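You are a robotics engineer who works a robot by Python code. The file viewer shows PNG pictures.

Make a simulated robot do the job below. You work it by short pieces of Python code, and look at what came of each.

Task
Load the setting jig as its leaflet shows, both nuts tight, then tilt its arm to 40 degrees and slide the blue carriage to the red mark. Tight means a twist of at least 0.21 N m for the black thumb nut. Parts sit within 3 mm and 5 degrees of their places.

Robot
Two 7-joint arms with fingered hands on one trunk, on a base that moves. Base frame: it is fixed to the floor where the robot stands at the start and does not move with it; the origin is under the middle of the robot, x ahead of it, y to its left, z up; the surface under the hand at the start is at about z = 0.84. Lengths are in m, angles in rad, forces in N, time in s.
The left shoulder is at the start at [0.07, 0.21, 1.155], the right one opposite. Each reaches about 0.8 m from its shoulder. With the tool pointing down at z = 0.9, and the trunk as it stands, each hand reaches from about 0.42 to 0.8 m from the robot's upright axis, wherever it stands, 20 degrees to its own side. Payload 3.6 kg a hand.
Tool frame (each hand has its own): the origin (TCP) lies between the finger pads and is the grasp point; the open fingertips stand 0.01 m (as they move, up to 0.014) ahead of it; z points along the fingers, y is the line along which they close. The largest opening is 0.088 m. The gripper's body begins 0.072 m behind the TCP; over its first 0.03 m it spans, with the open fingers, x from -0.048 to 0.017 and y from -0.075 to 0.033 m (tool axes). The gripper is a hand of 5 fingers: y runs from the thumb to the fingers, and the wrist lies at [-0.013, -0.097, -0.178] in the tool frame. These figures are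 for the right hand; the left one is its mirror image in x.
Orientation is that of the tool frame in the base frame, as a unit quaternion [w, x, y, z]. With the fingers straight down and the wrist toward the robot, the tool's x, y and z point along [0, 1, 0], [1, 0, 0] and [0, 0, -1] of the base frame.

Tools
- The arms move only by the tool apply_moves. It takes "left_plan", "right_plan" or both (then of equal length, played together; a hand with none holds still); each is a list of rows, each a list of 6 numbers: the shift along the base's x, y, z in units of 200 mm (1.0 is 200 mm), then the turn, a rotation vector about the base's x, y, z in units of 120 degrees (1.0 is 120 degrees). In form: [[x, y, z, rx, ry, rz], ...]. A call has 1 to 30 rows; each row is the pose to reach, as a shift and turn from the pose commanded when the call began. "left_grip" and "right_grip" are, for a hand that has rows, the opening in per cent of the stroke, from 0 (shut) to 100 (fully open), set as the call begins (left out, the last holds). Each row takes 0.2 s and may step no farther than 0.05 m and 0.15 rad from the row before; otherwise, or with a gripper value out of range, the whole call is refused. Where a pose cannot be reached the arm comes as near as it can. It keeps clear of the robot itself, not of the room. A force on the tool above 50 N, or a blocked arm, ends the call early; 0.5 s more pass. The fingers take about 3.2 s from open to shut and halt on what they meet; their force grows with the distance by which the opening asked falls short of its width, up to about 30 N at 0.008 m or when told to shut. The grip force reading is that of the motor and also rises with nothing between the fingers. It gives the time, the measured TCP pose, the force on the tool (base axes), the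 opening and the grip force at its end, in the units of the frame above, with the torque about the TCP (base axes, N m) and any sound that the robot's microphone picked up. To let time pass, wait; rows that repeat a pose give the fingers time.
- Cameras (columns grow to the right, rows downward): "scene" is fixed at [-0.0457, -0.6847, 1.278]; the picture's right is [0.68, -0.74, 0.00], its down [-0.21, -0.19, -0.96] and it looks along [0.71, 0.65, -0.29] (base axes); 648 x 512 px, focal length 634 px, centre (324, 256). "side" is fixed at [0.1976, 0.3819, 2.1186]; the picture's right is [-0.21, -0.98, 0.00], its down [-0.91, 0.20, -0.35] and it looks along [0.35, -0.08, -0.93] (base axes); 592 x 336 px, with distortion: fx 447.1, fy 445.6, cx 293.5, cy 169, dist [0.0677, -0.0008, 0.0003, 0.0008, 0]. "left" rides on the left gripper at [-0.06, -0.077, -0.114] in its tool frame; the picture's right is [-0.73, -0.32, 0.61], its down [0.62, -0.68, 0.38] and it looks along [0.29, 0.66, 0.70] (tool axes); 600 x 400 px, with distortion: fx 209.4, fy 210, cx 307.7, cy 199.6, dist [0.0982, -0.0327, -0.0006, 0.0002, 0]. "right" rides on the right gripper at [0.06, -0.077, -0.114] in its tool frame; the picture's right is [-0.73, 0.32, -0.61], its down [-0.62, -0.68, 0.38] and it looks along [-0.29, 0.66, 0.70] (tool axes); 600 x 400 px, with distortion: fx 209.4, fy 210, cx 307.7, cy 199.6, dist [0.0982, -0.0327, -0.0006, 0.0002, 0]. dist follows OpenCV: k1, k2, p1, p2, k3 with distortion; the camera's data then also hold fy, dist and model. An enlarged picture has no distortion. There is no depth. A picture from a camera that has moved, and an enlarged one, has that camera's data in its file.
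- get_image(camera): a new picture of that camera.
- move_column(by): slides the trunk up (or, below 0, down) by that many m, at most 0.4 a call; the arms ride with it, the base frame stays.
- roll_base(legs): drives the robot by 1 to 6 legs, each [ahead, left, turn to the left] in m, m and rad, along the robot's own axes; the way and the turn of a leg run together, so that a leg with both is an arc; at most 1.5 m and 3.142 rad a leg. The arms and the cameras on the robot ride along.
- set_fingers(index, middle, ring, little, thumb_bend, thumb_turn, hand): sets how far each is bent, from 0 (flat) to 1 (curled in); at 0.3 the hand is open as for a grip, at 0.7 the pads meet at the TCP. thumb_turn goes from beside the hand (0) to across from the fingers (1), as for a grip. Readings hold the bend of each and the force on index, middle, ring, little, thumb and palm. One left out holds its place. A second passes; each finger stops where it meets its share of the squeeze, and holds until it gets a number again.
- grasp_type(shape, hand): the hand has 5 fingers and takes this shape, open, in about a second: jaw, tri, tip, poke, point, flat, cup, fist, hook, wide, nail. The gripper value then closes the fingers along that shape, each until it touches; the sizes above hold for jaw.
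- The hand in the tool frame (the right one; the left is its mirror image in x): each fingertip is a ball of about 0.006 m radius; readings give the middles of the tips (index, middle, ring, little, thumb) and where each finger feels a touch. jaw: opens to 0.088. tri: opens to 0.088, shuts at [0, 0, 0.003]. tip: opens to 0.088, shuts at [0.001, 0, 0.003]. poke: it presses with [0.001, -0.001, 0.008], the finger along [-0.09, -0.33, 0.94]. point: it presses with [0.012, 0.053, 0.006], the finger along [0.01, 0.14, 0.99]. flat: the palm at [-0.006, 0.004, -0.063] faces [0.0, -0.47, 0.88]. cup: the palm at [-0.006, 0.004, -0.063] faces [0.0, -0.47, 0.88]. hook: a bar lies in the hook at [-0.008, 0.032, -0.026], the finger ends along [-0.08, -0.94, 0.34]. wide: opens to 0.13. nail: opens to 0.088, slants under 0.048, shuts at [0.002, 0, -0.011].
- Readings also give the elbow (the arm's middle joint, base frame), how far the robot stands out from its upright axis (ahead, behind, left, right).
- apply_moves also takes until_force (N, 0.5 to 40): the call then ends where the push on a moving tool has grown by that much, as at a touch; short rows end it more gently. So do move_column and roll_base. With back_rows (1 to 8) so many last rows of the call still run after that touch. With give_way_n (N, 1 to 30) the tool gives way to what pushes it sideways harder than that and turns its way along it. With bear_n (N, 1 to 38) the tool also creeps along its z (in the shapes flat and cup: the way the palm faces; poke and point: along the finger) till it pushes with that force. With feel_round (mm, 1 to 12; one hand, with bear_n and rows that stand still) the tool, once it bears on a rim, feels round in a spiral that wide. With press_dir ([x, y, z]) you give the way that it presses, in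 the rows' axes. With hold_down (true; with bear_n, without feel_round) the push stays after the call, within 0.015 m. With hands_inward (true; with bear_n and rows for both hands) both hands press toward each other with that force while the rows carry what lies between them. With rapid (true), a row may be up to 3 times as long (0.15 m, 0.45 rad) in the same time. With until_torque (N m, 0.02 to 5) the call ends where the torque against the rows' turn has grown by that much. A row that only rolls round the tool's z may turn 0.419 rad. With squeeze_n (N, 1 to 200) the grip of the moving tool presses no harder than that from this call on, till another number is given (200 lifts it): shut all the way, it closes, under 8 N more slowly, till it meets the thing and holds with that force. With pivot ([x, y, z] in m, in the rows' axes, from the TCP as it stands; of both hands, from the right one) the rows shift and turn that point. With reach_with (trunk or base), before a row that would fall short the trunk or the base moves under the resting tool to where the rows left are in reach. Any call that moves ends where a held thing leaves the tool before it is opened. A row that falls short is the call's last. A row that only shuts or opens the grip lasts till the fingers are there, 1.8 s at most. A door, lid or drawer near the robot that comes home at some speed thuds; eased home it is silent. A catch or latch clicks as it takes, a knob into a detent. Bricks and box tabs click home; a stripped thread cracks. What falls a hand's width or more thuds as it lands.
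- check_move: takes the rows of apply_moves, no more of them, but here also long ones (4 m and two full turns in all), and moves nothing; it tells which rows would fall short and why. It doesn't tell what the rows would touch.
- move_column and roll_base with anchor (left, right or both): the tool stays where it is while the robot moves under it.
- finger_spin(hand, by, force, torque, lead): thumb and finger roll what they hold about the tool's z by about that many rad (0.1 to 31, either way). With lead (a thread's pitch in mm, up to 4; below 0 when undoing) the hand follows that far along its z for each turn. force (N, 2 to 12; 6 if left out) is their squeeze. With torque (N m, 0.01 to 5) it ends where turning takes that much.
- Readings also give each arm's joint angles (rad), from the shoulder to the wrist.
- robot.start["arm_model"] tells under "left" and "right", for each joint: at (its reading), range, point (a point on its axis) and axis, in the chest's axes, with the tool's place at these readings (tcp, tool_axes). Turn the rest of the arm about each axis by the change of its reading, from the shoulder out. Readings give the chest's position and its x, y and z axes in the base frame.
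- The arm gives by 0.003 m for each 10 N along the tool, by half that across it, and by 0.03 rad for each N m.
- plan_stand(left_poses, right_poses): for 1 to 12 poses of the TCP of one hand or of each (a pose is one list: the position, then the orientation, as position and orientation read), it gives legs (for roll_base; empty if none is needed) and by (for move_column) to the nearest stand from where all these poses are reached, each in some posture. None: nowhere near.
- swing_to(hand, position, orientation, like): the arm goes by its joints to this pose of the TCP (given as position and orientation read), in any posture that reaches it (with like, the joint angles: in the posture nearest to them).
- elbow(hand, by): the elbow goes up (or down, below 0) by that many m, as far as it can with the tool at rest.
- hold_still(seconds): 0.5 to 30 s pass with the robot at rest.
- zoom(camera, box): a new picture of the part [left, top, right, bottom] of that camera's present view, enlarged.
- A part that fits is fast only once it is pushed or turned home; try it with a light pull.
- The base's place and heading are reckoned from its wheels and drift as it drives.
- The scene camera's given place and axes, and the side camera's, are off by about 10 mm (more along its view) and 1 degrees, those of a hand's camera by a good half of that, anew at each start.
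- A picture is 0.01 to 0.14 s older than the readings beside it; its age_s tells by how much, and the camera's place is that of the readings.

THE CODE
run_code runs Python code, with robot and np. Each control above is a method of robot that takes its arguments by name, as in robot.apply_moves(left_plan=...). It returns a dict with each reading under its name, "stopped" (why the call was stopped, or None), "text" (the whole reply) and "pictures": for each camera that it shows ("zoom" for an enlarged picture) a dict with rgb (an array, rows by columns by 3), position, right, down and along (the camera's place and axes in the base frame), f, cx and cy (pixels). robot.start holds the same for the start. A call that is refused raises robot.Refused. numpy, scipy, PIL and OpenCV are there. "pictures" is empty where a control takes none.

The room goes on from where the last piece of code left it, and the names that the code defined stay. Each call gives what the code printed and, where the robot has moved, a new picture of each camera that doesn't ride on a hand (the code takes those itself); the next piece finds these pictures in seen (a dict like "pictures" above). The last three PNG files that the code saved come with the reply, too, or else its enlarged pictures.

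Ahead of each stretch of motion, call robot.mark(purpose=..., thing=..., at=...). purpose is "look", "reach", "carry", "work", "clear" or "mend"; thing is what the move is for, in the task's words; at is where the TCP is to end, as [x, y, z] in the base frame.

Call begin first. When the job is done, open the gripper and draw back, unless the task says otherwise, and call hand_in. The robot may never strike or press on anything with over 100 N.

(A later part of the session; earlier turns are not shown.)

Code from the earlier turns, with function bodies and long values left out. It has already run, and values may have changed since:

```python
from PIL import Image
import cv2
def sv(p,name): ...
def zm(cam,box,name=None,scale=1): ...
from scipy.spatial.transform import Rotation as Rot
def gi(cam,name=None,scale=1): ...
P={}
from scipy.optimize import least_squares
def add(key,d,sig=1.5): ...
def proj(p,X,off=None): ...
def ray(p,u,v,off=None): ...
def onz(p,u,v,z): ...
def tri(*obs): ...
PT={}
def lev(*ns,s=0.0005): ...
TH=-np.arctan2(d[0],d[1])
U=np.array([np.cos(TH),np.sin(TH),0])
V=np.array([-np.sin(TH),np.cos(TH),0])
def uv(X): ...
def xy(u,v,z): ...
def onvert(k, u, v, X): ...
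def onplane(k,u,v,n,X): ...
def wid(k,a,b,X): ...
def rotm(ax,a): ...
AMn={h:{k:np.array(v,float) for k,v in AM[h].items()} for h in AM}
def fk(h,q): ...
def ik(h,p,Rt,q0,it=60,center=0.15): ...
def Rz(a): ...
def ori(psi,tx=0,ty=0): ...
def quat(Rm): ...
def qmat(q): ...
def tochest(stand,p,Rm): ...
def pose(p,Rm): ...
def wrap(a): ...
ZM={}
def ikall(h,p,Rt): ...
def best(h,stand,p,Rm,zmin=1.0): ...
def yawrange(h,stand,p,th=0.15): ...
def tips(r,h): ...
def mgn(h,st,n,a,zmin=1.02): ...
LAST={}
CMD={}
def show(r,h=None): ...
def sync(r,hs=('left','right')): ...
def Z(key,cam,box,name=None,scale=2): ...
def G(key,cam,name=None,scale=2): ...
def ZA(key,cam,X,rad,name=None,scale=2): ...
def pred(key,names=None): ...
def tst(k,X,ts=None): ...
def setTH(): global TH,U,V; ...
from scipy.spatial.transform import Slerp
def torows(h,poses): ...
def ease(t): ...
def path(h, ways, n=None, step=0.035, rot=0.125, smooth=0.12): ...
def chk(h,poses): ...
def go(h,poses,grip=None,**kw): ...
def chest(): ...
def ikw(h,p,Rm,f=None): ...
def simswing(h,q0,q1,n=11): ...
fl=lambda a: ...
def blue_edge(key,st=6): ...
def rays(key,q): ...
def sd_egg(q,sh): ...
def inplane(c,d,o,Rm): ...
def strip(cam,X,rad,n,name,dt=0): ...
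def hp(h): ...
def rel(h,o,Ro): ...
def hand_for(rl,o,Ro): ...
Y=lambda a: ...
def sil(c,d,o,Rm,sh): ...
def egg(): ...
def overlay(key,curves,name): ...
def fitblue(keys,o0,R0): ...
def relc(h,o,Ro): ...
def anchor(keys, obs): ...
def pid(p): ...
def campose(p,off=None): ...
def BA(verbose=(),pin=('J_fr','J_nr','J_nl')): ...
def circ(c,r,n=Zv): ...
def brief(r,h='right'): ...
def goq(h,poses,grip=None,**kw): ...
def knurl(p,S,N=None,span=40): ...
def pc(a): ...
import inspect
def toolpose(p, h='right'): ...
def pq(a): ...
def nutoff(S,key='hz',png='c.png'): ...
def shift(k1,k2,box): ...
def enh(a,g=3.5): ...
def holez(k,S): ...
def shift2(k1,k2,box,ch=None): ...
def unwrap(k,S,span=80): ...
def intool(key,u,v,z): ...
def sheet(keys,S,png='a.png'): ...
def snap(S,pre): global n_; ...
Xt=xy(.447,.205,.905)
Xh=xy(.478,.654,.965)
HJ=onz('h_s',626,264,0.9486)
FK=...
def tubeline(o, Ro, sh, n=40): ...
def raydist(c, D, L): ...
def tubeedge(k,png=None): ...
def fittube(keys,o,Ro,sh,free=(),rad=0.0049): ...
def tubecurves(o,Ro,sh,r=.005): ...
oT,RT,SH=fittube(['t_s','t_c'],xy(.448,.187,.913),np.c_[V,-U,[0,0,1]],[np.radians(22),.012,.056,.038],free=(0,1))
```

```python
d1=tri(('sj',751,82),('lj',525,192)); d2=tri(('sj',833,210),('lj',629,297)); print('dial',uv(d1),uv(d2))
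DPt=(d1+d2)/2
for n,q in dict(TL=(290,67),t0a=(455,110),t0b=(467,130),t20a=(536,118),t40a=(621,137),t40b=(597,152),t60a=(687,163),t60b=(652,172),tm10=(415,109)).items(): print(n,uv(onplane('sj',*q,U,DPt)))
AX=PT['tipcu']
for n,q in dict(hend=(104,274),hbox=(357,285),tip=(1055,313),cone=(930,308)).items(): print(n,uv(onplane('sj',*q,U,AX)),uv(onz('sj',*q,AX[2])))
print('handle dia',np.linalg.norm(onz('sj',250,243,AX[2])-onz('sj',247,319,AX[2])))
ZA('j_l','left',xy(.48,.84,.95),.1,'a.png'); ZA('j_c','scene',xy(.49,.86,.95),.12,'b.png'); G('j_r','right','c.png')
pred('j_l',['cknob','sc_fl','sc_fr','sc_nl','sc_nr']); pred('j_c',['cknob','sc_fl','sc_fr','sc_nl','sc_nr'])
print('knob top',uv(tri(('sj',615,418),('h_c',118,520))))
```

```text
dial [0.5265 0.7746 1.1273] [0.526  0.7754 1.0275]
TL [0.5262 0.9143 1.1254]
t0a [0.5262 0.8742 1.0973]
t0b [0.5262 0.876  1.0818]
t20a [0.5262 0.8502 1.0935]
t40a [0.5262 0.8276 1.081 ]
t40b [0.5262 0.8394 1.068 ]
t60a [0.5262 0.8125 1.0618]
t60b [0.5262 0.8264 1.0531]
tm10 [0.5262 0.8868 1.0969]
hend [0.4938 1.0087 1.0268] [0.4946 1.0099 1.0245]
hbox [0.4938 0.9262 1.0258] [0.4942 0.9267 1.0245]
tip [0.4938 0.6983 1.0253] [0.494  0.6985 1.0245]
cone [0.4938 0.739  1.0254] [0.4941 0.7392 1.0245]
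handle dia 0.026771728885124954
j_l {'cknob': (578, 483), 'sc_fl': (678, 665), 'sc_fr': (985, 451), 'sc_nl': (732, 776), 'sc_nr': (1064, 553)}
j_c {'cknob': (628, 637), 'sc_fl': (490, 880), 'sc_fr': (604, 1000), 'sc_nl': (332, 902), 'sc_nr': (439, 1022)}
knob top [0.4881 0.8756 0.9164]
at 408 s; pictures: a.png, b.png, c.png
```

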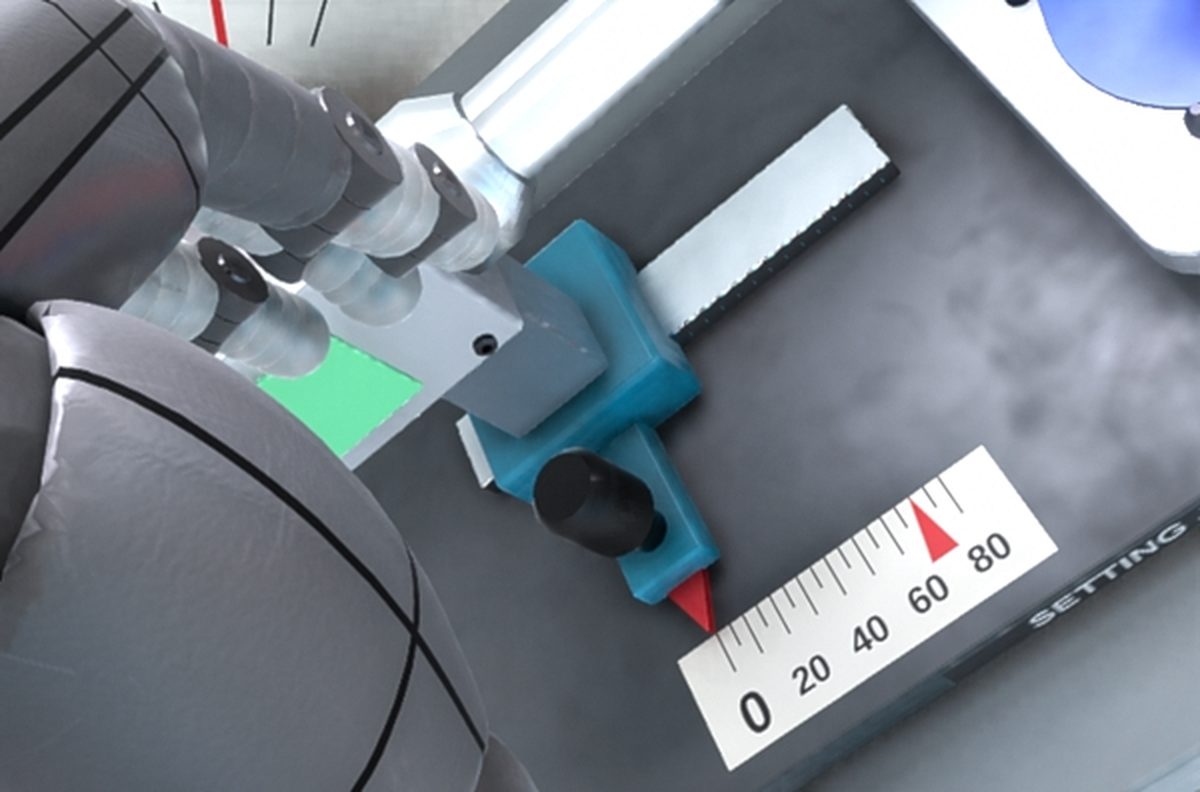

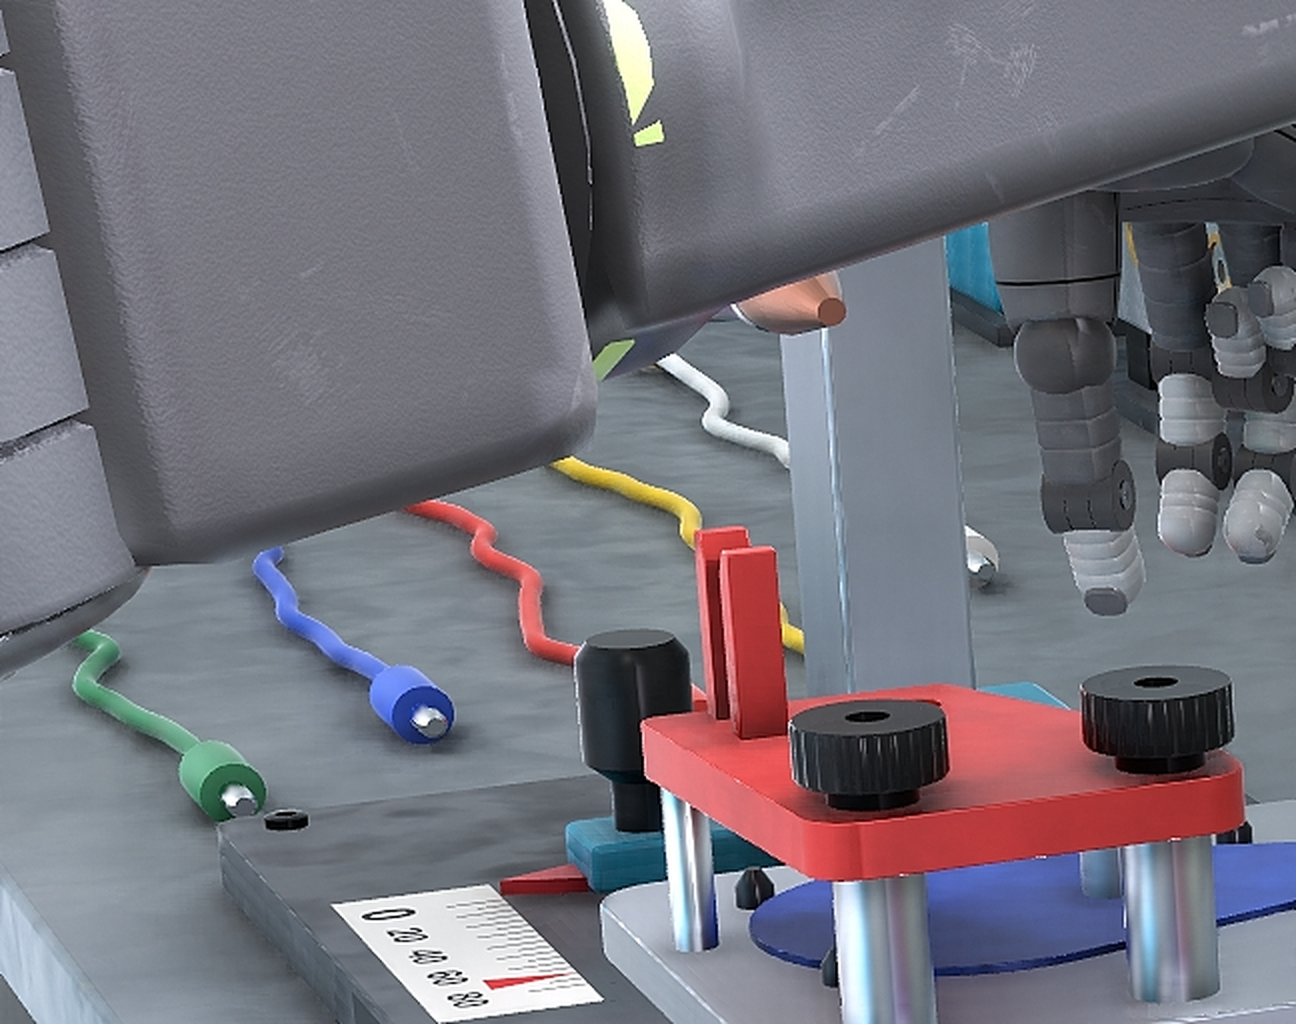

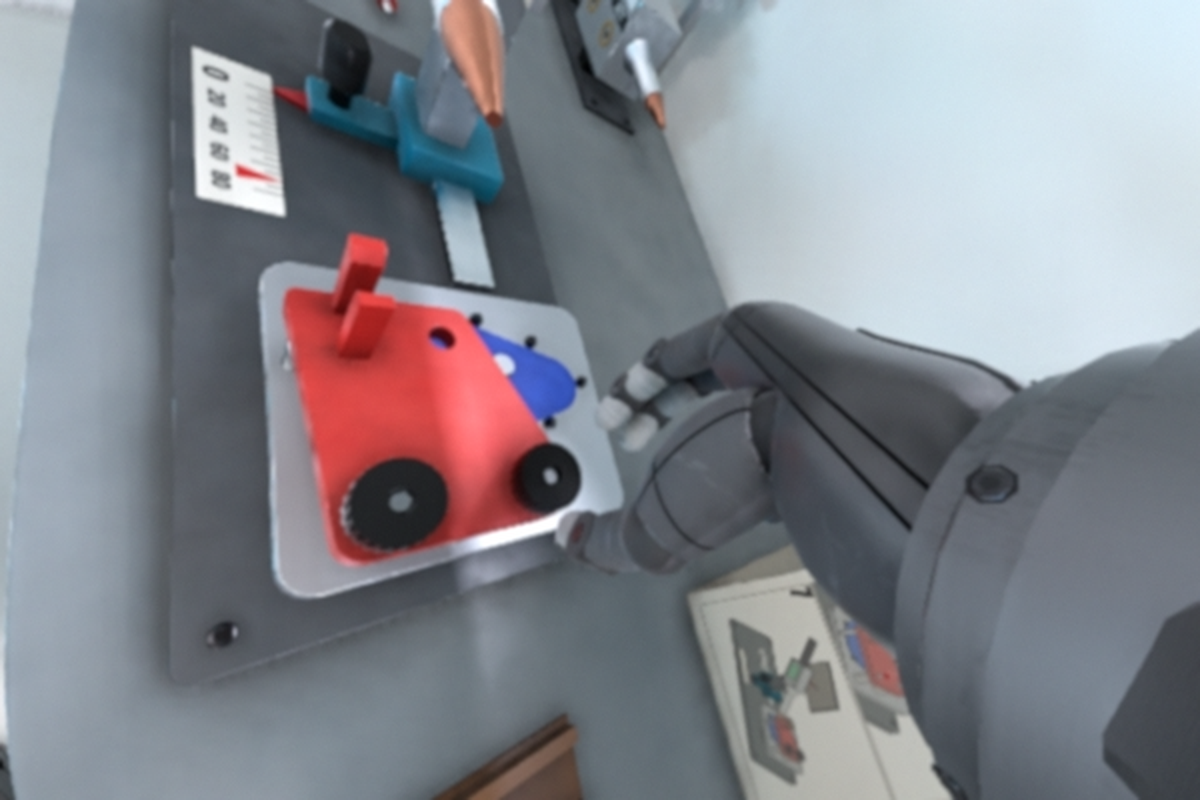

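```python
UP=np.array([0,0,1.]); AL=np.radians(25); SH=np.array([AL,.014,.055,.067])
def tubegrip(beta,s=0.0145):
    b=np.radians(beta); x=np.array([np.cos(AL),0,np.sin(AL)]); y0=np.array([0,-1.,0]); z0=np.cross(x,y0)
    z=z0*np.cos(b)+y0*np.sin(b); y=np.cross(z,x); return (x*s-z*0.002,np.c_[x,y,z])
RTp=np.c_[V,-U,UP]; RTf=np.c_[-U,-V,UP]; oTp=xy(.4483,.1853,.9113); oTf=np.r_[HJ[:2],.9695]
PIV=xy(.494,.8748,1.025)
def hpose(deg,lean=40,r=0.108):
    Rr=rotm(U,np.radians(deg)); b=np.radians(lean); z=-UP*np.cos(b)+U*np.sin(b); y=np.cross(z,V)
    return PIV+Rr@(V*r-z*0.002),Rr@np.c_[V,y,z]
KN=xy(.488,.875,.902)
def kpose(h,s,down=30,yaw=0):
    d=np.radians(down); Rr=Rz(np.radians(yaw)); z=U*np.cos(d)-UP*np.sin(d); y=V if h=='left' else -V
    Rm=Rr@np.c_[np.cross(y,z),y,z]; return KN-V*s-Rm[:,2]*0.002,Rm
print(uv(hpose(40)[0]))
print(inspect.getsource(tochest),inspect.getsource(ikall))
print([j['range'] for j in robot.start['arm_model']['right']['joints']] if 'joints' in robot.start['arm_model']['right'] else robot.start['arm_model']['right'].keys())
print(LAST['left_joint angles'],LAST['right_joint angles'])
for st in [(0.05,.6,0,1.154),(0.02,.6,0,1.154),(0.0,.55,0,1.154),(0.02,.62,-10,1.154)]:
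    print(st)
    rl=tubegrip(15)
    for n,h,ps in [('pick','right',hand_for(rl,oTp,RTp)),('pickup','right',hand_for(rl,oTp+UP*.06,RTp)),('above','right',hand_for(rl,oTf+UP*.06,RTf)),('place','right',hand_for(rl,oTf,RTf)),('h0','left',hpose(0)),('h40','left',hpose(40)),('kL0','left',kpose('left',0,30,-25)),('kL1','left',kpose('left',.07,30,-25)),('kR0','right',kpose('right',0,30,35)),('kR1','right',kpose('right',.07,30,35))]:
        q,m,el=best(h,st,*ps); print('  ',n,None if q is None else q.round(2),round(m,2))
```

```text
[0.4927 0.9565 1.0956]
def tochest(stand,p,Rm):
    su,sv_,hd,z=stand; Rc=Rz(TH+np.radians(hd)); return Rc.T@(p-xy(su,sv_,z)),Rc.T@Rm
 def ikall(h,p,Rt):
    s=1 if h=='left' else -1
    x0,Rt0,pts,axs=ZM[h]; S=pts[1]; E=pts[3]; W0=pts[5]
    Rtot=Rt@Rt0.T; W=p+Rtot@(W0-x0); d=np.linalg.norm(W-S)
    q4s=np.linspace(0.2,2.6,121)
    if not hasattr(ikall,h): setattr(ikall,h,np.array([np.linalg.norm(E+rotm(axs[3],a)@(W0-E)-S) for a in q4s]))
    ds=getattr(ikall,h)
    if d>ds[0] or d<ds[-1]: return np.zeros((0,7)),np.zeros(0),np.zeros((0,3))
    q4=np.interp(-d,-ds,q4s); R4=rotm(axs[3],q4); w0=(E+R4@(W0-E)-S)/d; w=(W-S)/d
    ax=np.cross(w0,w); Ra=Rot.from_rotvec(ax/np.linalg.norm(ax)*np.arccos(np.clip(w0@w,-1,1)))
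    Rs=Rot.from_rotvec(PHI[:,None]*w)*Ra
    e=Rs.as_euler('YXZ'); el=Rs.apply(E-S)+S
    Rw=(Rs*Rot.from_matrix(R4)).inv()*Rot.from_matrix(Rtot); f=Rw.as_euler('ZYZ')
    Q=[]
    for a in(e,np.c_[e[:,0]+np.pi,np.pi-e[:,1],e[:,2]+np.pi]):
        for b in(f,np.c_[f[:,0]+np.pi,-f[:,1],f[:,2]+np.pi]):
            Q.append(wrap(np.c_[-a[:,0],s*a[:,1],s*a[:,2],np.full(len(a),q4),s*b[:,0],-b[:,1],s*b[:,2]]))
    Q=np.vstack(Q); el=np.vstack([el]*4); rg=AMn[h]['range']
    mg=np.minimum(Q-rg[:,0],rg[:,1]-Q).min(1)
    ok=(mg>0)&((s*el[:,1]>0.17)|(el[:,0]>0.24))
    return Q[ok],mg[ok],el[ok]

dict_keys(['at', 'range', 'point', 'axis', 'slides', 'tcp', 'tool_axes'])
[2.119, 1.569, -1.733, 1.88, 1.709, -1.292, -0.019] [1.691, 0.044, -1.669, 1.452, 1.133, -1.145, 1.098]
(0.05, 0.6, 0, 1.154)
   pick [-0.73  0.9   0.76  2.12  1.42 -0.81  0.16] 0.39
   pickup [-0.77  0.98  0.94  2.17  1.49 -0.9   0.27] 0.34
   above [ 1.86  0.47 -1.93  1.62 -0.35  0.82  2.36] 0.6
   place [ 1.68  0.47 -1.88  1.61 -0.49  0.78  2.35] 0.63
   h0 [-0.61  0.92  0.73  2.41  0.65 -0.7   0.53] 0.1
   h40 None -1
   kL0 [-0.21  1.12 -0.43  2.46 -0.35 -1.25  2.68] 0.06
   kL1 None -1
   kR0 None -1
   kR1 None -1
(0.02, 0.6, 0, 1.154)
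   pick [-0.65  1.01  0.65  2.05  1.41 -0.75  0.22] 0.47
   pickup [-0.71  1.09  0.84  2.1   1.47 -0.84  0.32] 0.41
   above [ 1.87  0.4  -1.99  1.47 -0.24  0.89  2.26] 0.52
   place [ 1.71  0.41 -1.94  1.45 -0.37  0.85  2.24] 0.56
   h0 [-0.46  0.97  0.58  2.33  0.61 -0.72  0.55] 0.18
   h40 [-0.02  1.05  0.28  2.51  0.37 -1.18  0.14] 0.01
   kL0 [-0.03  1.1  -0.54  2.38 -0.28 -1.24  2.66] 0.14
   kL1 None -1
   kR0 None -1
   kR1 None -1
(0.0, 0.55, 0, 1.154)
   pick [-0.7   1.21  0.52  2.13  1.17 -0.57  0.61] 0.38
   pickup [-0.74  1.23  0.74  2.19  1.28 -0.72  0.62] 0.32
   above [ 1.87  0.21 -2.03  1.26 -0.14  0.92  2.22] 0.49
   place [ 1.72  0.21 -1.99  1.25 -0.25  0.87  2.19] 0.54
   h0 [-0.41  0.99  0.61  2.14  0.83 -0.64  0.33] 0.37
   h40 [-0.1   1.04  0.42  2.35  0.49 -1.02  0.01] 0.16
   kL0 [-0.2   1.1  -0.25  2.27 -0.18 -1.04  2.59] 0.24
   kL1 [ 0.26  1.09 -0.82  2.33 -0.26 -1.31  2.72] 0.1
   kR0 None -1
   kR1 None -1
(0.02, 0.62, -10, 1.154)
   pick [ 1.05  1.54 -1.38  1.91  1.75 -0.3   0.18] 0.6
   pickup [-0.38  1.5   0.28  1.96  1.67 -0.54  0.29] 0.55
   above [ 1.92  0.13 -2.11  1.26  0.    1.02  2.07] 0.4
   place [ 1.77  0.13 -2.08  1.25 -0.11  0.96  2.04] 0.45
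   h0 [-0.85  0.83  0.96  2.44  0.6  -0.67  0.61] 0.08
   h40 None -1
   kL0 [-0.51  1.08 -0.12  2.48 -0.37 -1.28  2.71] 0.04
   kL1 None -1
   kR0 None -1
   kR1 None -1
at 408 s; pictures: none, as the robot has not moved
```

```python
print(AMn['right']['range'].round(2).tolist())
def bestf(h,st,p,Rm,f,zmin=1.02):
    Q,mg,el=ikall(h,*tochest(st,p,Rm))
    if len(Q)==0: return None,-1
    eu=uv(xy(st[0],st[1],st[3]))[0]+(el@Rz(TH+np.radians(st[2])).T)@U
    k=((el[:,2]+st[3]>zmin)|(eu<0.26))&f(Q)
    if not k.any(): return None,-1
    i=np.argmax(np.where(k,mg,-1)); return Q[i],mg[i]
fR=lambda Q:(Q[:,5]<-0.25)&(Q[:,2]<0); fL=lambda Q:(Q[:,5]<-0.2)
rl=tubegrip(15)
J=[('pick','right',hand_for(rl,oTp,RTp),fR),('pickup','right',hand_for(rl,oTp+UP*.06,RTp),fR),('above','right',hand_for(rl,oTf+UP*.06,RTf),fR),('place','right',hand_for(rl,oTf,RTf),fR),('h0','left',hpose(0,35),fL),('h40','left',hpose(40,35),fL),('kL0','left',kpose('left',0,30,-25),fL),('kL1','left',kpose('left',.07,30,-25),fL)]
res=[]
import time; t0=time.time()
for su in(-.12,-.07,-.02,.03):
  for sv_ in(.35,.42,.5,.57):
    for hd in(-10,0,10,20):
        st=(su,sv_,hd,1.157); ms=[]
        for n,h,ps,f in J:
            ms.append(bestf(h,st,*ps,f)[1])
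            if ms[-1]<0.1: break
        res.append((round(min(ms),2),st,np.round(ms,2).tolist()))
res.sort(reverse=True)
for x in res[:14]: print(x)
print(time.time()-t0)
```

```text
[[-1.15, 2.97], [-0.4, 2.57], [-2.57, 2.57], [0.03, 2.51], [-2.86, 2.86], [-1.41, 1.41], [-3.0, 3.0]]
(np.float64(0.34), (-0.07, 0.57, 20, 1.157), [0.5, 0.42, 0.34, 0.39, 0.83, 0.58, 0.49, 0.42])
(np.float64(0.32), (-0.02, 0.57, 10, 1.157), [0.44, 0.38, 0.39, 0.44, 0.49, 0.32, 0.4, 0.38])
(np.float64(0.3), (-0.07, 0.5, 20, 1.157), [0.35, 0.3, 0.39, 0.42, 1.02, 0.75, 0.6, 0.49])
(np.float64(0.28), (-0.07, 0.5, 10, 1.157), [0.41, 0.35, 0.28, 0.33, 0.86, 0.63, 0.56, 0.47])
(np.float64(0.27), (-0.02, 0.5, 0, 1.157), [0.33, 0.27, 0.34, 0.37, 0.59, 0.34, 0.38, 0.29])
(np.float64(0.27), (-0.07, 0.57, 10, 1.157), [0.57, 0.52, 0.27, 0.32, 0.68, 0.51, 0.47, 0.41])
(np.float64(0.26), (-0.02, 0.57, 20, 1.157), [0.4, 0.26, 0.46, 0.51, 0.63, 0.46, 0.45, 0.4])
(np.float64(0.22), (-0.12, 0.5, 20, 1.157), [0.51, 0.46, 0.22, 0.25, 1.1, 0.81, 0.66, 0.54])
(np.float64(0.2), (-0.02, 0.57, 0, 1.157), [0.49, 0.44, 0.31, 0.36, 0.39, 0.2, 0.29, 0.25])
(np.float64(0.2), (-0.12, 0.57, 20, 1.157), [0.58, 0.58, 0.2, 0.25, 0.99, 0.66, 0.54, 0.46])
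(np.float64(0.19), (-0.02, 0.5, 10, 1.157), [0.25, 0.19, 0.43, 0.48, 0.68, 0.45, 0.49, 0.4])
(np.float64(0.18), (-0.07, 0.42, 10, 1.157), [0.27, 0.21, 0.18, 0.21, 1.07, 0.84, 0.78, 0.59])
(np.float64(0.16), (-0.02, 0.5, 20, 1.157), [0.22, 0.16, 0.51, 0.54, 0.81, 0.58, 0.55, 0.45])
(np.float64(0.14), (0.03, 0.57, 10, 1.157), [0.32, 0.26, 0.5, 0.56, 0.33, 0.14, 0.24, 0.21])
0.18120884895324707
at 408 s; pictures: none, as the robot has not moved
```

```python
st2=(-.045,.57,16,1.157)
print([ (n,bestf(h,st2,*ps,f)[0].round(2).tolist(),round(bestf(h,st2,*ps,f)[1],2)) for n,h,ps,f in J])
pm,Rm_=xy(.50,.40,1.03),ori(38)
for f_ in np.linspace(0,1,5):
    st=tuple((1-f_)*np.array([.066,.257,20,1.157])+f_*np.array(st2))
    a_=bestf('right',st,pm,Rm_,fR); b_=bestf('left',st,*CMD['left'],fL); print(np.round(st,2),None if a_[0] is None else a_[0].round(2),round(a_[1],2),None if b_[0] is None else b_[0].round(2),round(b_[1],2))
foot=[np.array([xy(st2[0]+.31*np.cos(t),st2[1]+.31*np.sin(t),z) for t in np.linspace(0,2*np.pi,60)]) for z in(0,)]
G('fs','side'); G('fr','right'); G('flf','left')
def ov2(k,png):
    im=cv2.resize(P[k]['rgb'].astype(np.uint8),None,fx=2,fy=2); c,Rm=campose(P[k])
    for X in foot[0]:
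        d=(X-c)/np.linalg.norm(X-c)
        if d@Rm[:,2]>.45: cv2.circle(im,tuple(int(v) for v in proj(k,X)),3,(0,255,0),-1)
    Image.fromarray(im).save(png)
ov2('fs','a.png'); ov2('flf','b.png')
```

```text
[('pick', [0.29, 2.08, -1.2, 2.03, -1.54, -0.35, -2.48], np.float64(0.49)), ('pickup', [1.29, 2.11, -1.59, 2.08, 1.77, -0.3, 0.3], np.float64(0.43)), ('above', [1.62, 0.7, -1.63, 1.41, 2.48, -1.02, -0.64], np.float64(0.38)), ('place', [1.44, 0.69, -1.53, 1.39, 2.37, -1.0, -0.68], np.float64(0.42)), ('h0', [0.74, 0.95, -0.6, 1.85, 0.7, -0.73, 0.48], np.float64(0.66)), ('h40', [1.9, 0.99, -1.92, 2.01, 0.33, -0.9, 0.84], np.float64(0.5)), ('kL0', [0.17, 0.06, -0.14, 1.94, -0.1, -0.95, 1.43], np.float64(0.46)), ('kL1', [0.15, 0.0, -0.32, 1.96, -0.32, -1.0, 1.59], np.float64(0.4))]
[ 0.07  0.26 20.    1.16] [ 2.31  0.39 -2.17  2.13  1.31 -0.86  1.53] 0.39 [ 0.17  2.02 -0.14  1.85  2.13 -0.86 -0.21] 0.55
[ 0.04  0.34 19.    1.16] [ 2.32  0.68 -2.22  2.23  1.28 -0.87  1.33] 0.29 [ 0.06  1.9   0.14  2.06  1.83 -0.96  0.21] 0.45
[ 0.01  0.41 18.    1.16] [ 2.34  0.96 -2.27  2.25  1.32 -0.87  1.02] 0.26 [-0.41  1.89  0.7   2.2   1.64 -1.06  0.57] 0.32
[-0.02  0.49 17.    1.16] [ 2.24  1.24 -2.15  2.19  1.41 -0.96  0.64] 0.33 [ 2.37  1.1  -2.03  2.25  1.52 -1.13  0.89] 0.26
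[-0.04  0.57 16.    1.16] [ 2.07  1.41 -1.94  2.05  1.52 -1.02  0.29] 0.4 [ 2.36  0.83 -2.    2.23  1.49 -1.09  1.16] 0.28
at 408 s; pictures: a.png, b.png
```

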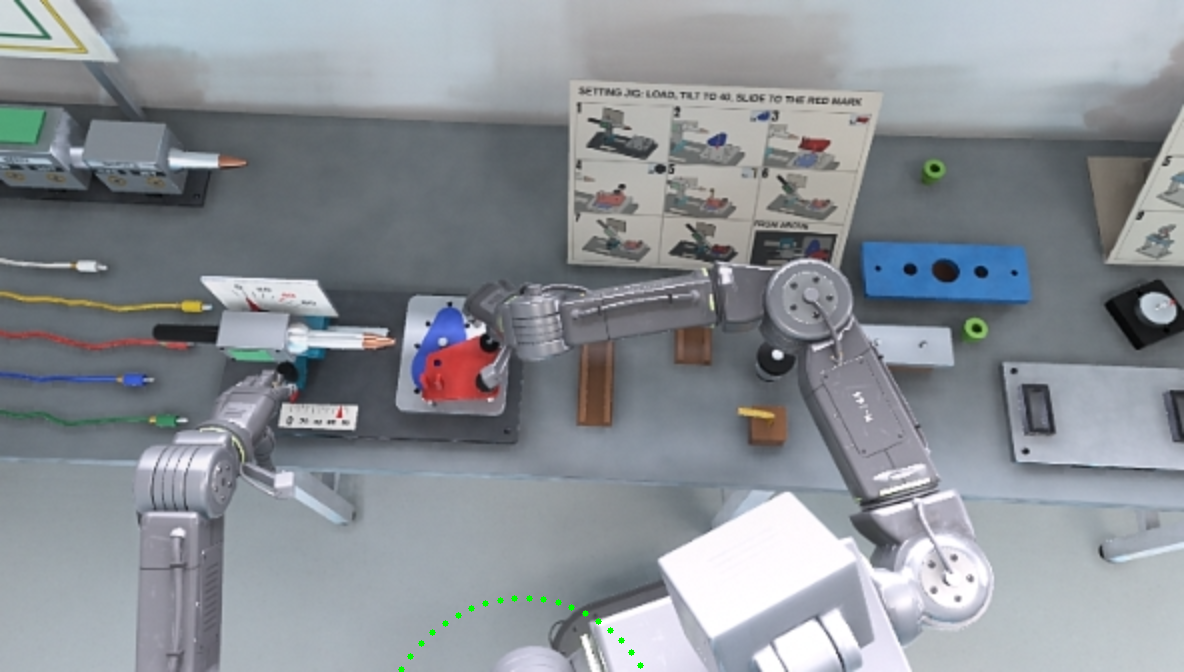

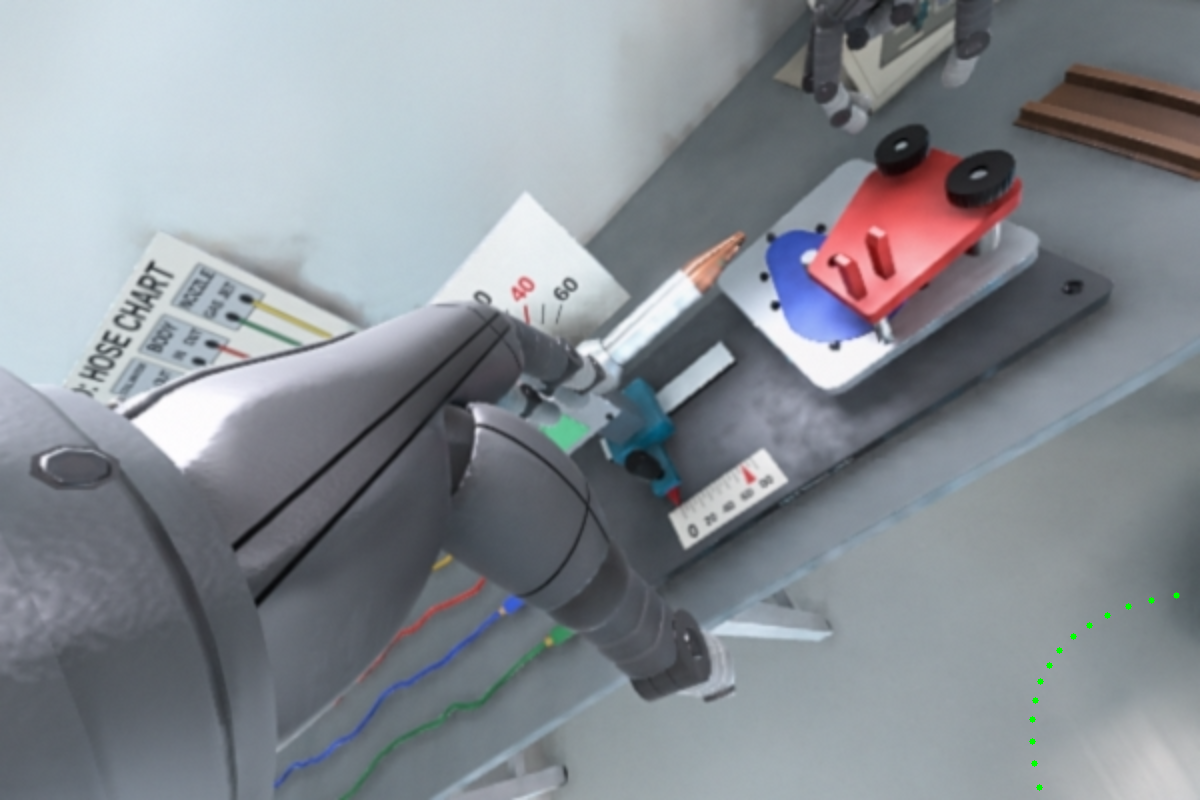

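```python
def fkq(h,q):
    s=1 if h=='left' else -1; x0,Rt0,pts,axs=ZM[h]; Rm=np.eye(3); t=np.zeros(3); Pn=[];An=[]
    for i in range(7):
        Pn.append(Rm@pts[i]+t); An.append(Rm@axs[i]); Ri=rotm(axs[i],q[i]); t=Rm@(pts[i]-Ri@pts[i])+t; Rm=Rm@Ri
    x=Rm@x0+t; return x,Rm@Rt0,np.array([np.r_[np.cross(a,x-p),a*.2] for p,a in zip(Pn,An)]).T,Pn[3]
def track(h,q,seq,verbose=4):
    rg=AMn[h]['range']; q=np.array(q,float); worst=9; big=0
    for i,(st,p,Rm) in enumerate(seq):
        pc_,Rc=tochest(st,p,Rm); q0=q.copy()
        for it in range(25):
            x,Rx,Jm,el=fkq(h,q); e=np.r_[pc_-x,.2*Rot.from_matrix(Rc@Rx.T).as_rotvec()]
            Ji=Jm.T@np.linalg.inv(Jm@Jm.T+1e-5*np.eye(6)); g=np.clip(rg[:,0]+.4-q,0,9)-np.clip(q-rg[:,1]+.4,0,9)
            q=np.clip(q+Ji@e+(np.eye(7)-Ji@Jm)@g*.05,rg[:,0],rg[:,1])
        m=np.minimum(q-rg[:,0],rg[:,1]-q).min(); worst=min(worst,m); big=max(big,abs(q-q0).max() if i else 0)
        if verbose and(i%verbose==0 or i==len(seq)-1): print(i,q.round(2),round(m,2),round(np.linalg.norm(e),4),'elbow',uv(xy(st[0],st[1],st[3])+Rz(TH+np.radians(st[2]))@el).round(2))
    return q,round(worst,2),round(big,2)
def between(a,b,n): 
    sl=Slerp([0,1],Rot.from_matrix([a[1],b[1]])); return [((1-f)*a[0]+f*b[0],sl(f).as_matrix()) for f in np.linspace(0,1,n+1)[1:]]
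st1=(.066,.257,20.2,1.16); pm,Rm_=xy(.52,.45,1.03),ori(42)
for st2,vb in(((-.045,.57,16,1.157),0),((-.04,.58,10,1.157),6),((-.03,.58,5,1.157),0)):
    dr=[tuple((1-f_)*np.array(st1)+f_*np.array(st2)) for f_ in np.linspace(0,1,12)]
    W=[(pm,Rm_),J[1][2],J[0][2],J[1][2],(J[2][2][0]-V*.08,J[2][2][1]),J[2][2],J[3][2]]
    seq=[(st1,*x) for x in between(CMD['right'],(pm,Rm_),6)]+[(s_,pm,Rm_) for s_ in dr]+[(st2,*x) for a_,b_,n in zip(W,W[1:],(12,3,3,18,3,3)) for x in between(a_,b_,n)]
    print(st2,track('right',LAST['right_joint angles'],seq,vb)[1:])
    W=[CMD['left'],(hpose(0,35)[0]+UP*.04-U*.03,hpose(0,35)[1]),hpose(0,35),hpose(40,35),(xy(.36,.93,1.08),hpose(40,35)[1]),(kpose('left',0,30,-25)[0]-U*.08+UP*.03,kpose('left',0,30,-25)[1]),kpose('left',0,30,-25),kpose('left',.07,30,-25)]
    seq=[(s_,*CMD['left']) for s_ in dr]+[(st2,*x) for a_,b_,n in zip(W,W[1:],(9,3,6,6,12,3,3)) for x in between(a_,b_,n)]
    print(st2,track('left',LAST['left_joint angles'],seq,vb)[1:])
```

```text
(-0.045, 0.57, 16, 1.157) (np.float64(0.25), np.float64(0.12))
(-0.045, 0.57, 16, 1.157) (np.float64(0.0), np.float64(0.19))
0 [ 1.73  0.09 -1.71  1.51  1.16 -1.12  1.13] 0.29 0.0 elbow [0.49 0.19 1.21]
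6 [ 1.99  0.39 -1.88  1.92  1.26 -1.05  1.3 ] 0.36 0.0 elbow [0.49 0.09 1.27]
12 [ 2.04  0.83 -1.97  2.06  1.34 -0.92  0.87] 0.45 0.0 elbow [0.38 0.1  1.25]
18 [ 2.04  1.17 -2.    1.95  1.57 -0.85  0.32] 0.56 0.0 elbow [0.24 0.14 1.21]
24 [ 2.05  1.7  -2.03  2.1   1.43 -0.75  0.43] 0.41 0.0 elbow [0.11 0.08 1.14]
30 [ 2.03  2.04 -2.09  2.03  1.48 -0.6   0.37] 0.47 0.0 elbow [0.02 0.09 1.09]
36 [ 2.03  2.   -2.03  2.05  1.58 -0.66  0.31] 0.46 0.0 elbow [0.03 0.08 1.1 ]
42 [ 2.12  1.66 -2.18  2.    2.05 -0.67 -0.14] 0.39 0.0 elbow [0.12 0.08 1.14]
48 [ 1.92  1.17 -2.04  1.78  2.56 -0.78 -0.63] 0.3 0.0 elbow [0.25 0.14 1.19]
54 [ 1.64  0.69 -1.66  1.39  2.55 -1.1  -0.74] 0.31 0.0 elbow [0.34 0.26 1.17]
59 [ 1.5   0.55 -1.63  1.3   2.47 -1.01 -0.76] 0.39 0.0 elbow [0.36 0.3  1.14]
(-0.04, 0.58, 10, 1.157) (np.float64(0.28), np.float64(0.13))
0 [ 2.11  1.55 -1.75  1.85  1.71 -1.28 -0.03] 0.14 0.0 elbow [-0.02  0.78  1.17]
6 [ 2.21  1.4  -1.8   2.27  1.53 -1.28  0.65] 0.13 0.0 elbow [0.01 0.96 1.2 ]
12 [ 2.44  1.01 -2.11  2.34  1.38 -1.12  1.2 ] 0.17 0.0 elbow [0.08 1.06 1.29]
18 [ 2.23  1.36 -2.18  2.21  0.77 -0.73  1.09] 0.31 0.0 elbow [0.02 1.1  1.2 ]
24 [ 1.99  1.26 -2.16  2.01  0.28 -0.55  1.35] 0.41 0.0 elbow [0.05 1.1  1.19]
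30 [ 2.14  1.17 -2.18  2.22  0.29 -0.98  0.91] 0.29 0.0 elbow [0.07 1.09 1.22]
36 [ 2.11  1.45 -2.18  2.51  0.19 -1.2   1.01] 0.0 0.0558 elbow [-0.    1.11  1.17]
42 [ 1.78  1.28 -2.15  2.51 -0.01 -1.31  2.18] 0.0 0.0028 elbow [0.05 1.1  1.16]
48 [ 1.12  1.12 -1.68  2.27 -0.13 -1.25  2.95] 0.05 0.0 elbow [0.08 1.08 1.09]
53 [ 0.79  0.78 -1.27  2.07 -0.18 -1.33  2.7 ] 0.08 0.0 elbow [0.13 1.02 1.  ]
(-0.04, 0.58, 10, 1.157) (np.float64(0.0), np.float64(0.21))
(-0.03, 0.58, 5, 1.157) (np.float64(0.26), np.float64(0.13))
(-0.03, 0.58, 5, 1.157) (np.float64(0.0), np.float64(0.3))
at 408 s; pictures: none, as the robot has not moved
```

```python
for st2 in((-.065,.57,14,1.157),(-.05,.55,16,1.157)):
    dr=[tuple((1-f_)*np.array(st1)+f_*np.array(st2)) for f_ in np.linspace(0,1,12)]
    W=[(pm,Rm_),J[1][2],J[0][2],J[1][2],(J[2][2][0]-V*.08,J[2][2][1]),J[2][2],J[3][2]]
    seq=[(st1,*x) for x in between(CMD['right'],(pm,Rm_),6)]+[(s_,pm,Rm_) for s_ in dr]+[(st2,*x) for a_,b_,n in zip(W,W[1:],(12,3,3,18,3,3)) for x in between(a_,b_,n)]
    print(st2,track('right',LAST['right_joint angles'],seq,0))
    W=[CMD['left'],(hpose(0,35)[0]+UP*.04-U*.03,hpose(0,35)[1]),hpose(0,35),hpose(40,35)]
    seq=[(s_,*CMD['left']) for s_ in dr]+[(st2,*x) for a_,b_,n in zip(W,W[1:],(9,3,6)) for x in between(a_,b_,n)]
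    qh,m_,b_=track('left',LAST['left_joint angles'],seq,0); print(qh.round(2),m_,b_)
    for dn in(25,35):
      for yw in(-25,-40,-55):
        K0=kpose('left',0,dn,yw); H=hpose(40,35)
        W=[H,(H[0]+H[1][:,0]*.06,H[1]),(xy(.46,1.03,1.05),between(H,K0,2)[0][1]),(K0[0]-K0[1][:,2]*.07,K0[1]),K0,kpose('left',.07,dn,yw)]
        seq=[(st2,*x) for a_,b_,n in zip(W,W[1:],(3,8,10,3,3)) for x in between(a_,b_,n)]
        q_,m_,b_=track('left',qh,seq,0); print('  ',dn,yw,q_.round(2),m_,b_, uv(K0[0]+K0[1]@[.013,-.097,-.178]).round(2))
```

```text
(-0.065, 0.57, 14, 1.157) (array([ 1.4943,  0.5824, -1.6161,  1.2263,  2.4811, -1.0424, -0.7835]), np.float64(0.25), np.float64(0.13))
[ 2.08  0.94 -2.16  1.96  0.31 -0.84  0.98] 0.14 0.15
   25 -25 [ 0.71  0.65 -1.15  1.91 -0.26 -1.16  2.64] 0.07 0.15 [0.29 0.86 0.97]
   25 -40 [ 0.81  0.79 -1.24  1.89 -0.15 -0.81  2.62] 0.16 0.15 [0.3  0.91 0.97]
   25 -55 [ 0.76  0.83 -1.12  1.79  0.17 -0.43  2.23] 0.39 0.15 [0.31 0.96 0.97]
   35 -25 [ 1.03  0.68 -1.45  1.91  0.01 -1.29  2.68] 0.12 0.12 [0.31 0.85 0.99]
   35 -40 [ 1.17  0.8  -1.6   1.9   0.07 -0.93  2.64] 0.34 0.12 [0.31 0.9  0.99]
   35 -55 [ 1.13  0.86 -1.52  1.82  0.23 -0.56  2.34] 0.39 0.11 [0.32 0.95 0.99]
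(-0.05, 0.55, 16, 1.157) (array([ 1.5075,  0.6259, -1.6402,  1.3312,  2.467 , -0.9585, -0.7269]), np.float64(0.27), np.float64(0.12))
[ 2.04  0.98 -2.1   1.97  0.31 -0.8   0.92] 0.14 0.14
   25 -25 [ 0.71  0.68 -1.16  1.93 -0.25 -1.12  2.64] 0.08 0.14 [0.29 0.86 0.97]
   25 -40 [ 0.81  0.82 -1.25  1.9  -0.14 -0.76  2.61] 0.2 0.15 [0.3  0.91 0.97]
   25 -55 [ 0.67  0.82 -0.99  1.79  0.34 -0.41  1.99] 0.39 0.15 [0.31 0.96 0.97]
   35 -25 [ 1.04  0.71 -1.47  1.94  0.01 -1.25  2.67] 0.16 0.12 [0.31 0.85 0.99]
   35 -40 [ 1.18  0.83 -1.62  1.92  0.07 -0.89  2.64] 0.36 0.12 [0.31 0.9  0.99]
   35 -55 [ 1.07  0.88 -1.46  1.83  0.29 -0.53  2.24] 0.41 0.11 [0.32 0.95 0.99]
at 408 s; pictures: none, as the robot has not moved
```

```python
PT['hJ']=HJ; 
add('h_s',{'hJ2':(626,264)},1.5); add('j_r',{'hJ2':(441.5,338.5)},1.5)
pl=path('right',[(pm,Rm_)],n=7)
t=robot.check_move(right_plan=torows('right',pl))['text']; print(t)
if 'every row' in t:
    robot.mark(purpose='reach',thing='brass tube',at=fl(J[0][2][0]))
    r=go('right',pl,grip=32)
    r=robot.roll_base(legs=[[-0.024,0.325,-0.091]],anchor='both'); print(r['text']); LAST.update(r)
    for h in('left','right'): print(h,uv(np.array(r[h+'_position'])-CMD[h][0]))
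    sync(r); STAND=2
    G('r50','right','a.png'); ZA('l50','left',xy(.49,.66,.92),.1,'b.png')
    NM=['J_fr','J_nr','J_nl','cyl','p_lf','p_lm','p_ln','p_rf','p_top','sc_fl','sc_fr','sc_nl','sc_nr','studF','studN','tipcu','hJ','cknob','leafL']
    pred('r50',NM); pred('l50',NM)
```

```text
every row is in reach
right fingertips at the last pose, as now bent (base frame): [[0.638, 0.312, 1.027], [0.645, 0.299, 1.028], [0.624, 0.273, 1.078], [0.628, 0.264, 1.083], [0.598, 0.284, 1.029]]
t 409.4 stopped: None
right uvz [0.5202 0.447  1.0319] psi 41.8 z [ 0.  0. -1.] F [-0.3  0.4  0.2] T [ 0.   -0.01 -0.03] gap 0.0265 gf 0.0 [0.0, 0.0, 0.0, 0.0, 0.0, 0.1]
  q [1.841, 0.435, -1.702, 1.957, 1.176, -1.216, 1.262]
  | right joints allow a turn about the tool's z of: [1.396, -1.92]
  err mm [ 0.2 -3.   1.9]
time: 416.6
left_position: [0.5477, 0.6817, 1.1012]
left_orientation: [0.002, 0.795, 0.606, -0.001]
left_contact_force: [-0.2, -0.3, 0.5]
left_wrist_torque: [0.01, -0.01, 0.01]
left_finger_gap: 0.0949
left_finger_force: 0.0
left_shape: wide
left_bend: [0.27, 0.27, 0.27, 0.23, 0.18, 0.97]
left_finger forces: [0.0, 0.0, 0.0, 0.0, 0.0, 0.0]
left_fingertips: [[-0.0048, 0.0515, 0.0008], [0.0092, 0.0544, 0.0008], [0.0234, 0.0536, -0.002], [0.0368, 0.0531, -0.0193], [0.0, -0.0537, -0.0006]]
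left_joint angles: [2.093, 0.923, -1.723, 2.236, 1.41, -1.269, 1.114]
left_elbow: [0.3477, 0.9927, 1.2617]
right_position: [0.6192, 0.2977, 1.0309]
right_orientation: [0.001, 0.527, 0.85, 0.0]
right_contact_force: [0.1, 0.2, -0.1]
right_wrist_torque: [-0.02, -0.02, 0.01]
right_finger_gap: 0.0265
right_finger_force: 0.1
right_shape: tri
right_bend: [0.57, 0.57, 0.95, 0.96, 0.58, 1.0]
right_finger forces: [0.0, 0.0, 0.0, 0.1, 0.1, 0.0]
right_fingertips: [[0.0069, 0.0193, 0.0029], [-0.008, 0.0199, 0.0029], [-0.021, -0.0066, -0.0461], [-0.0308, -0.0071, -0.0517], [-0.0002, -0.02, 0.0032]]
right_joint angles: [1.852, 1.194, -1.749, 1.934, 1.503, -0.991, 0.319]
right_elbow: [0.2984, 0.0715, 1.1935]
trunk travel left (down, up): [-0.697, 0.243]
robot x, y, heading: [0.0955, 0.5578, -0.003]
stands out: [0.577, 0.267, 0.502, 0.554]
chest position: [0.0995, 0.5587, 1.161]
chest axes: [[1.0, -0.0052, -0.0024], [0.0052, 1.0, 0.0007], [0.0024, -0.0007, 1.0]]
left [-0.0014  0.002   0.0012]
right [-0.0012  0.0004  0.0009]
r50 {'J_fr': (536, 379), 'J_nr': (210, 396), 'p_lf': (460, 206), 'p_lm': (406, 179), 'p_ln': (281, 154), 'p_rf': (480, 273), 'p_top': (510, 247), 'sc_fr': (227, 95), 'sc_nr': (151, 73), 'studF': (459, 273), 'studN': (330, 254), 'hJ': (363, 165), 'leafL': (618, 446)}
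l50 {'J_fr': (655, 102), 'p_lf': (399, 339), 'p_lm': (430, 422), 'p_ln': (597, 535), 'p_rf': (552, 209), 'p_top': (416, 232), 'studF': (767, 5), 'studN': (972, 86), 'tipcu': (346, 230), 'hJ': (602, 307)}
at 417 s; pictures: scene, side, a.png, b.png
```

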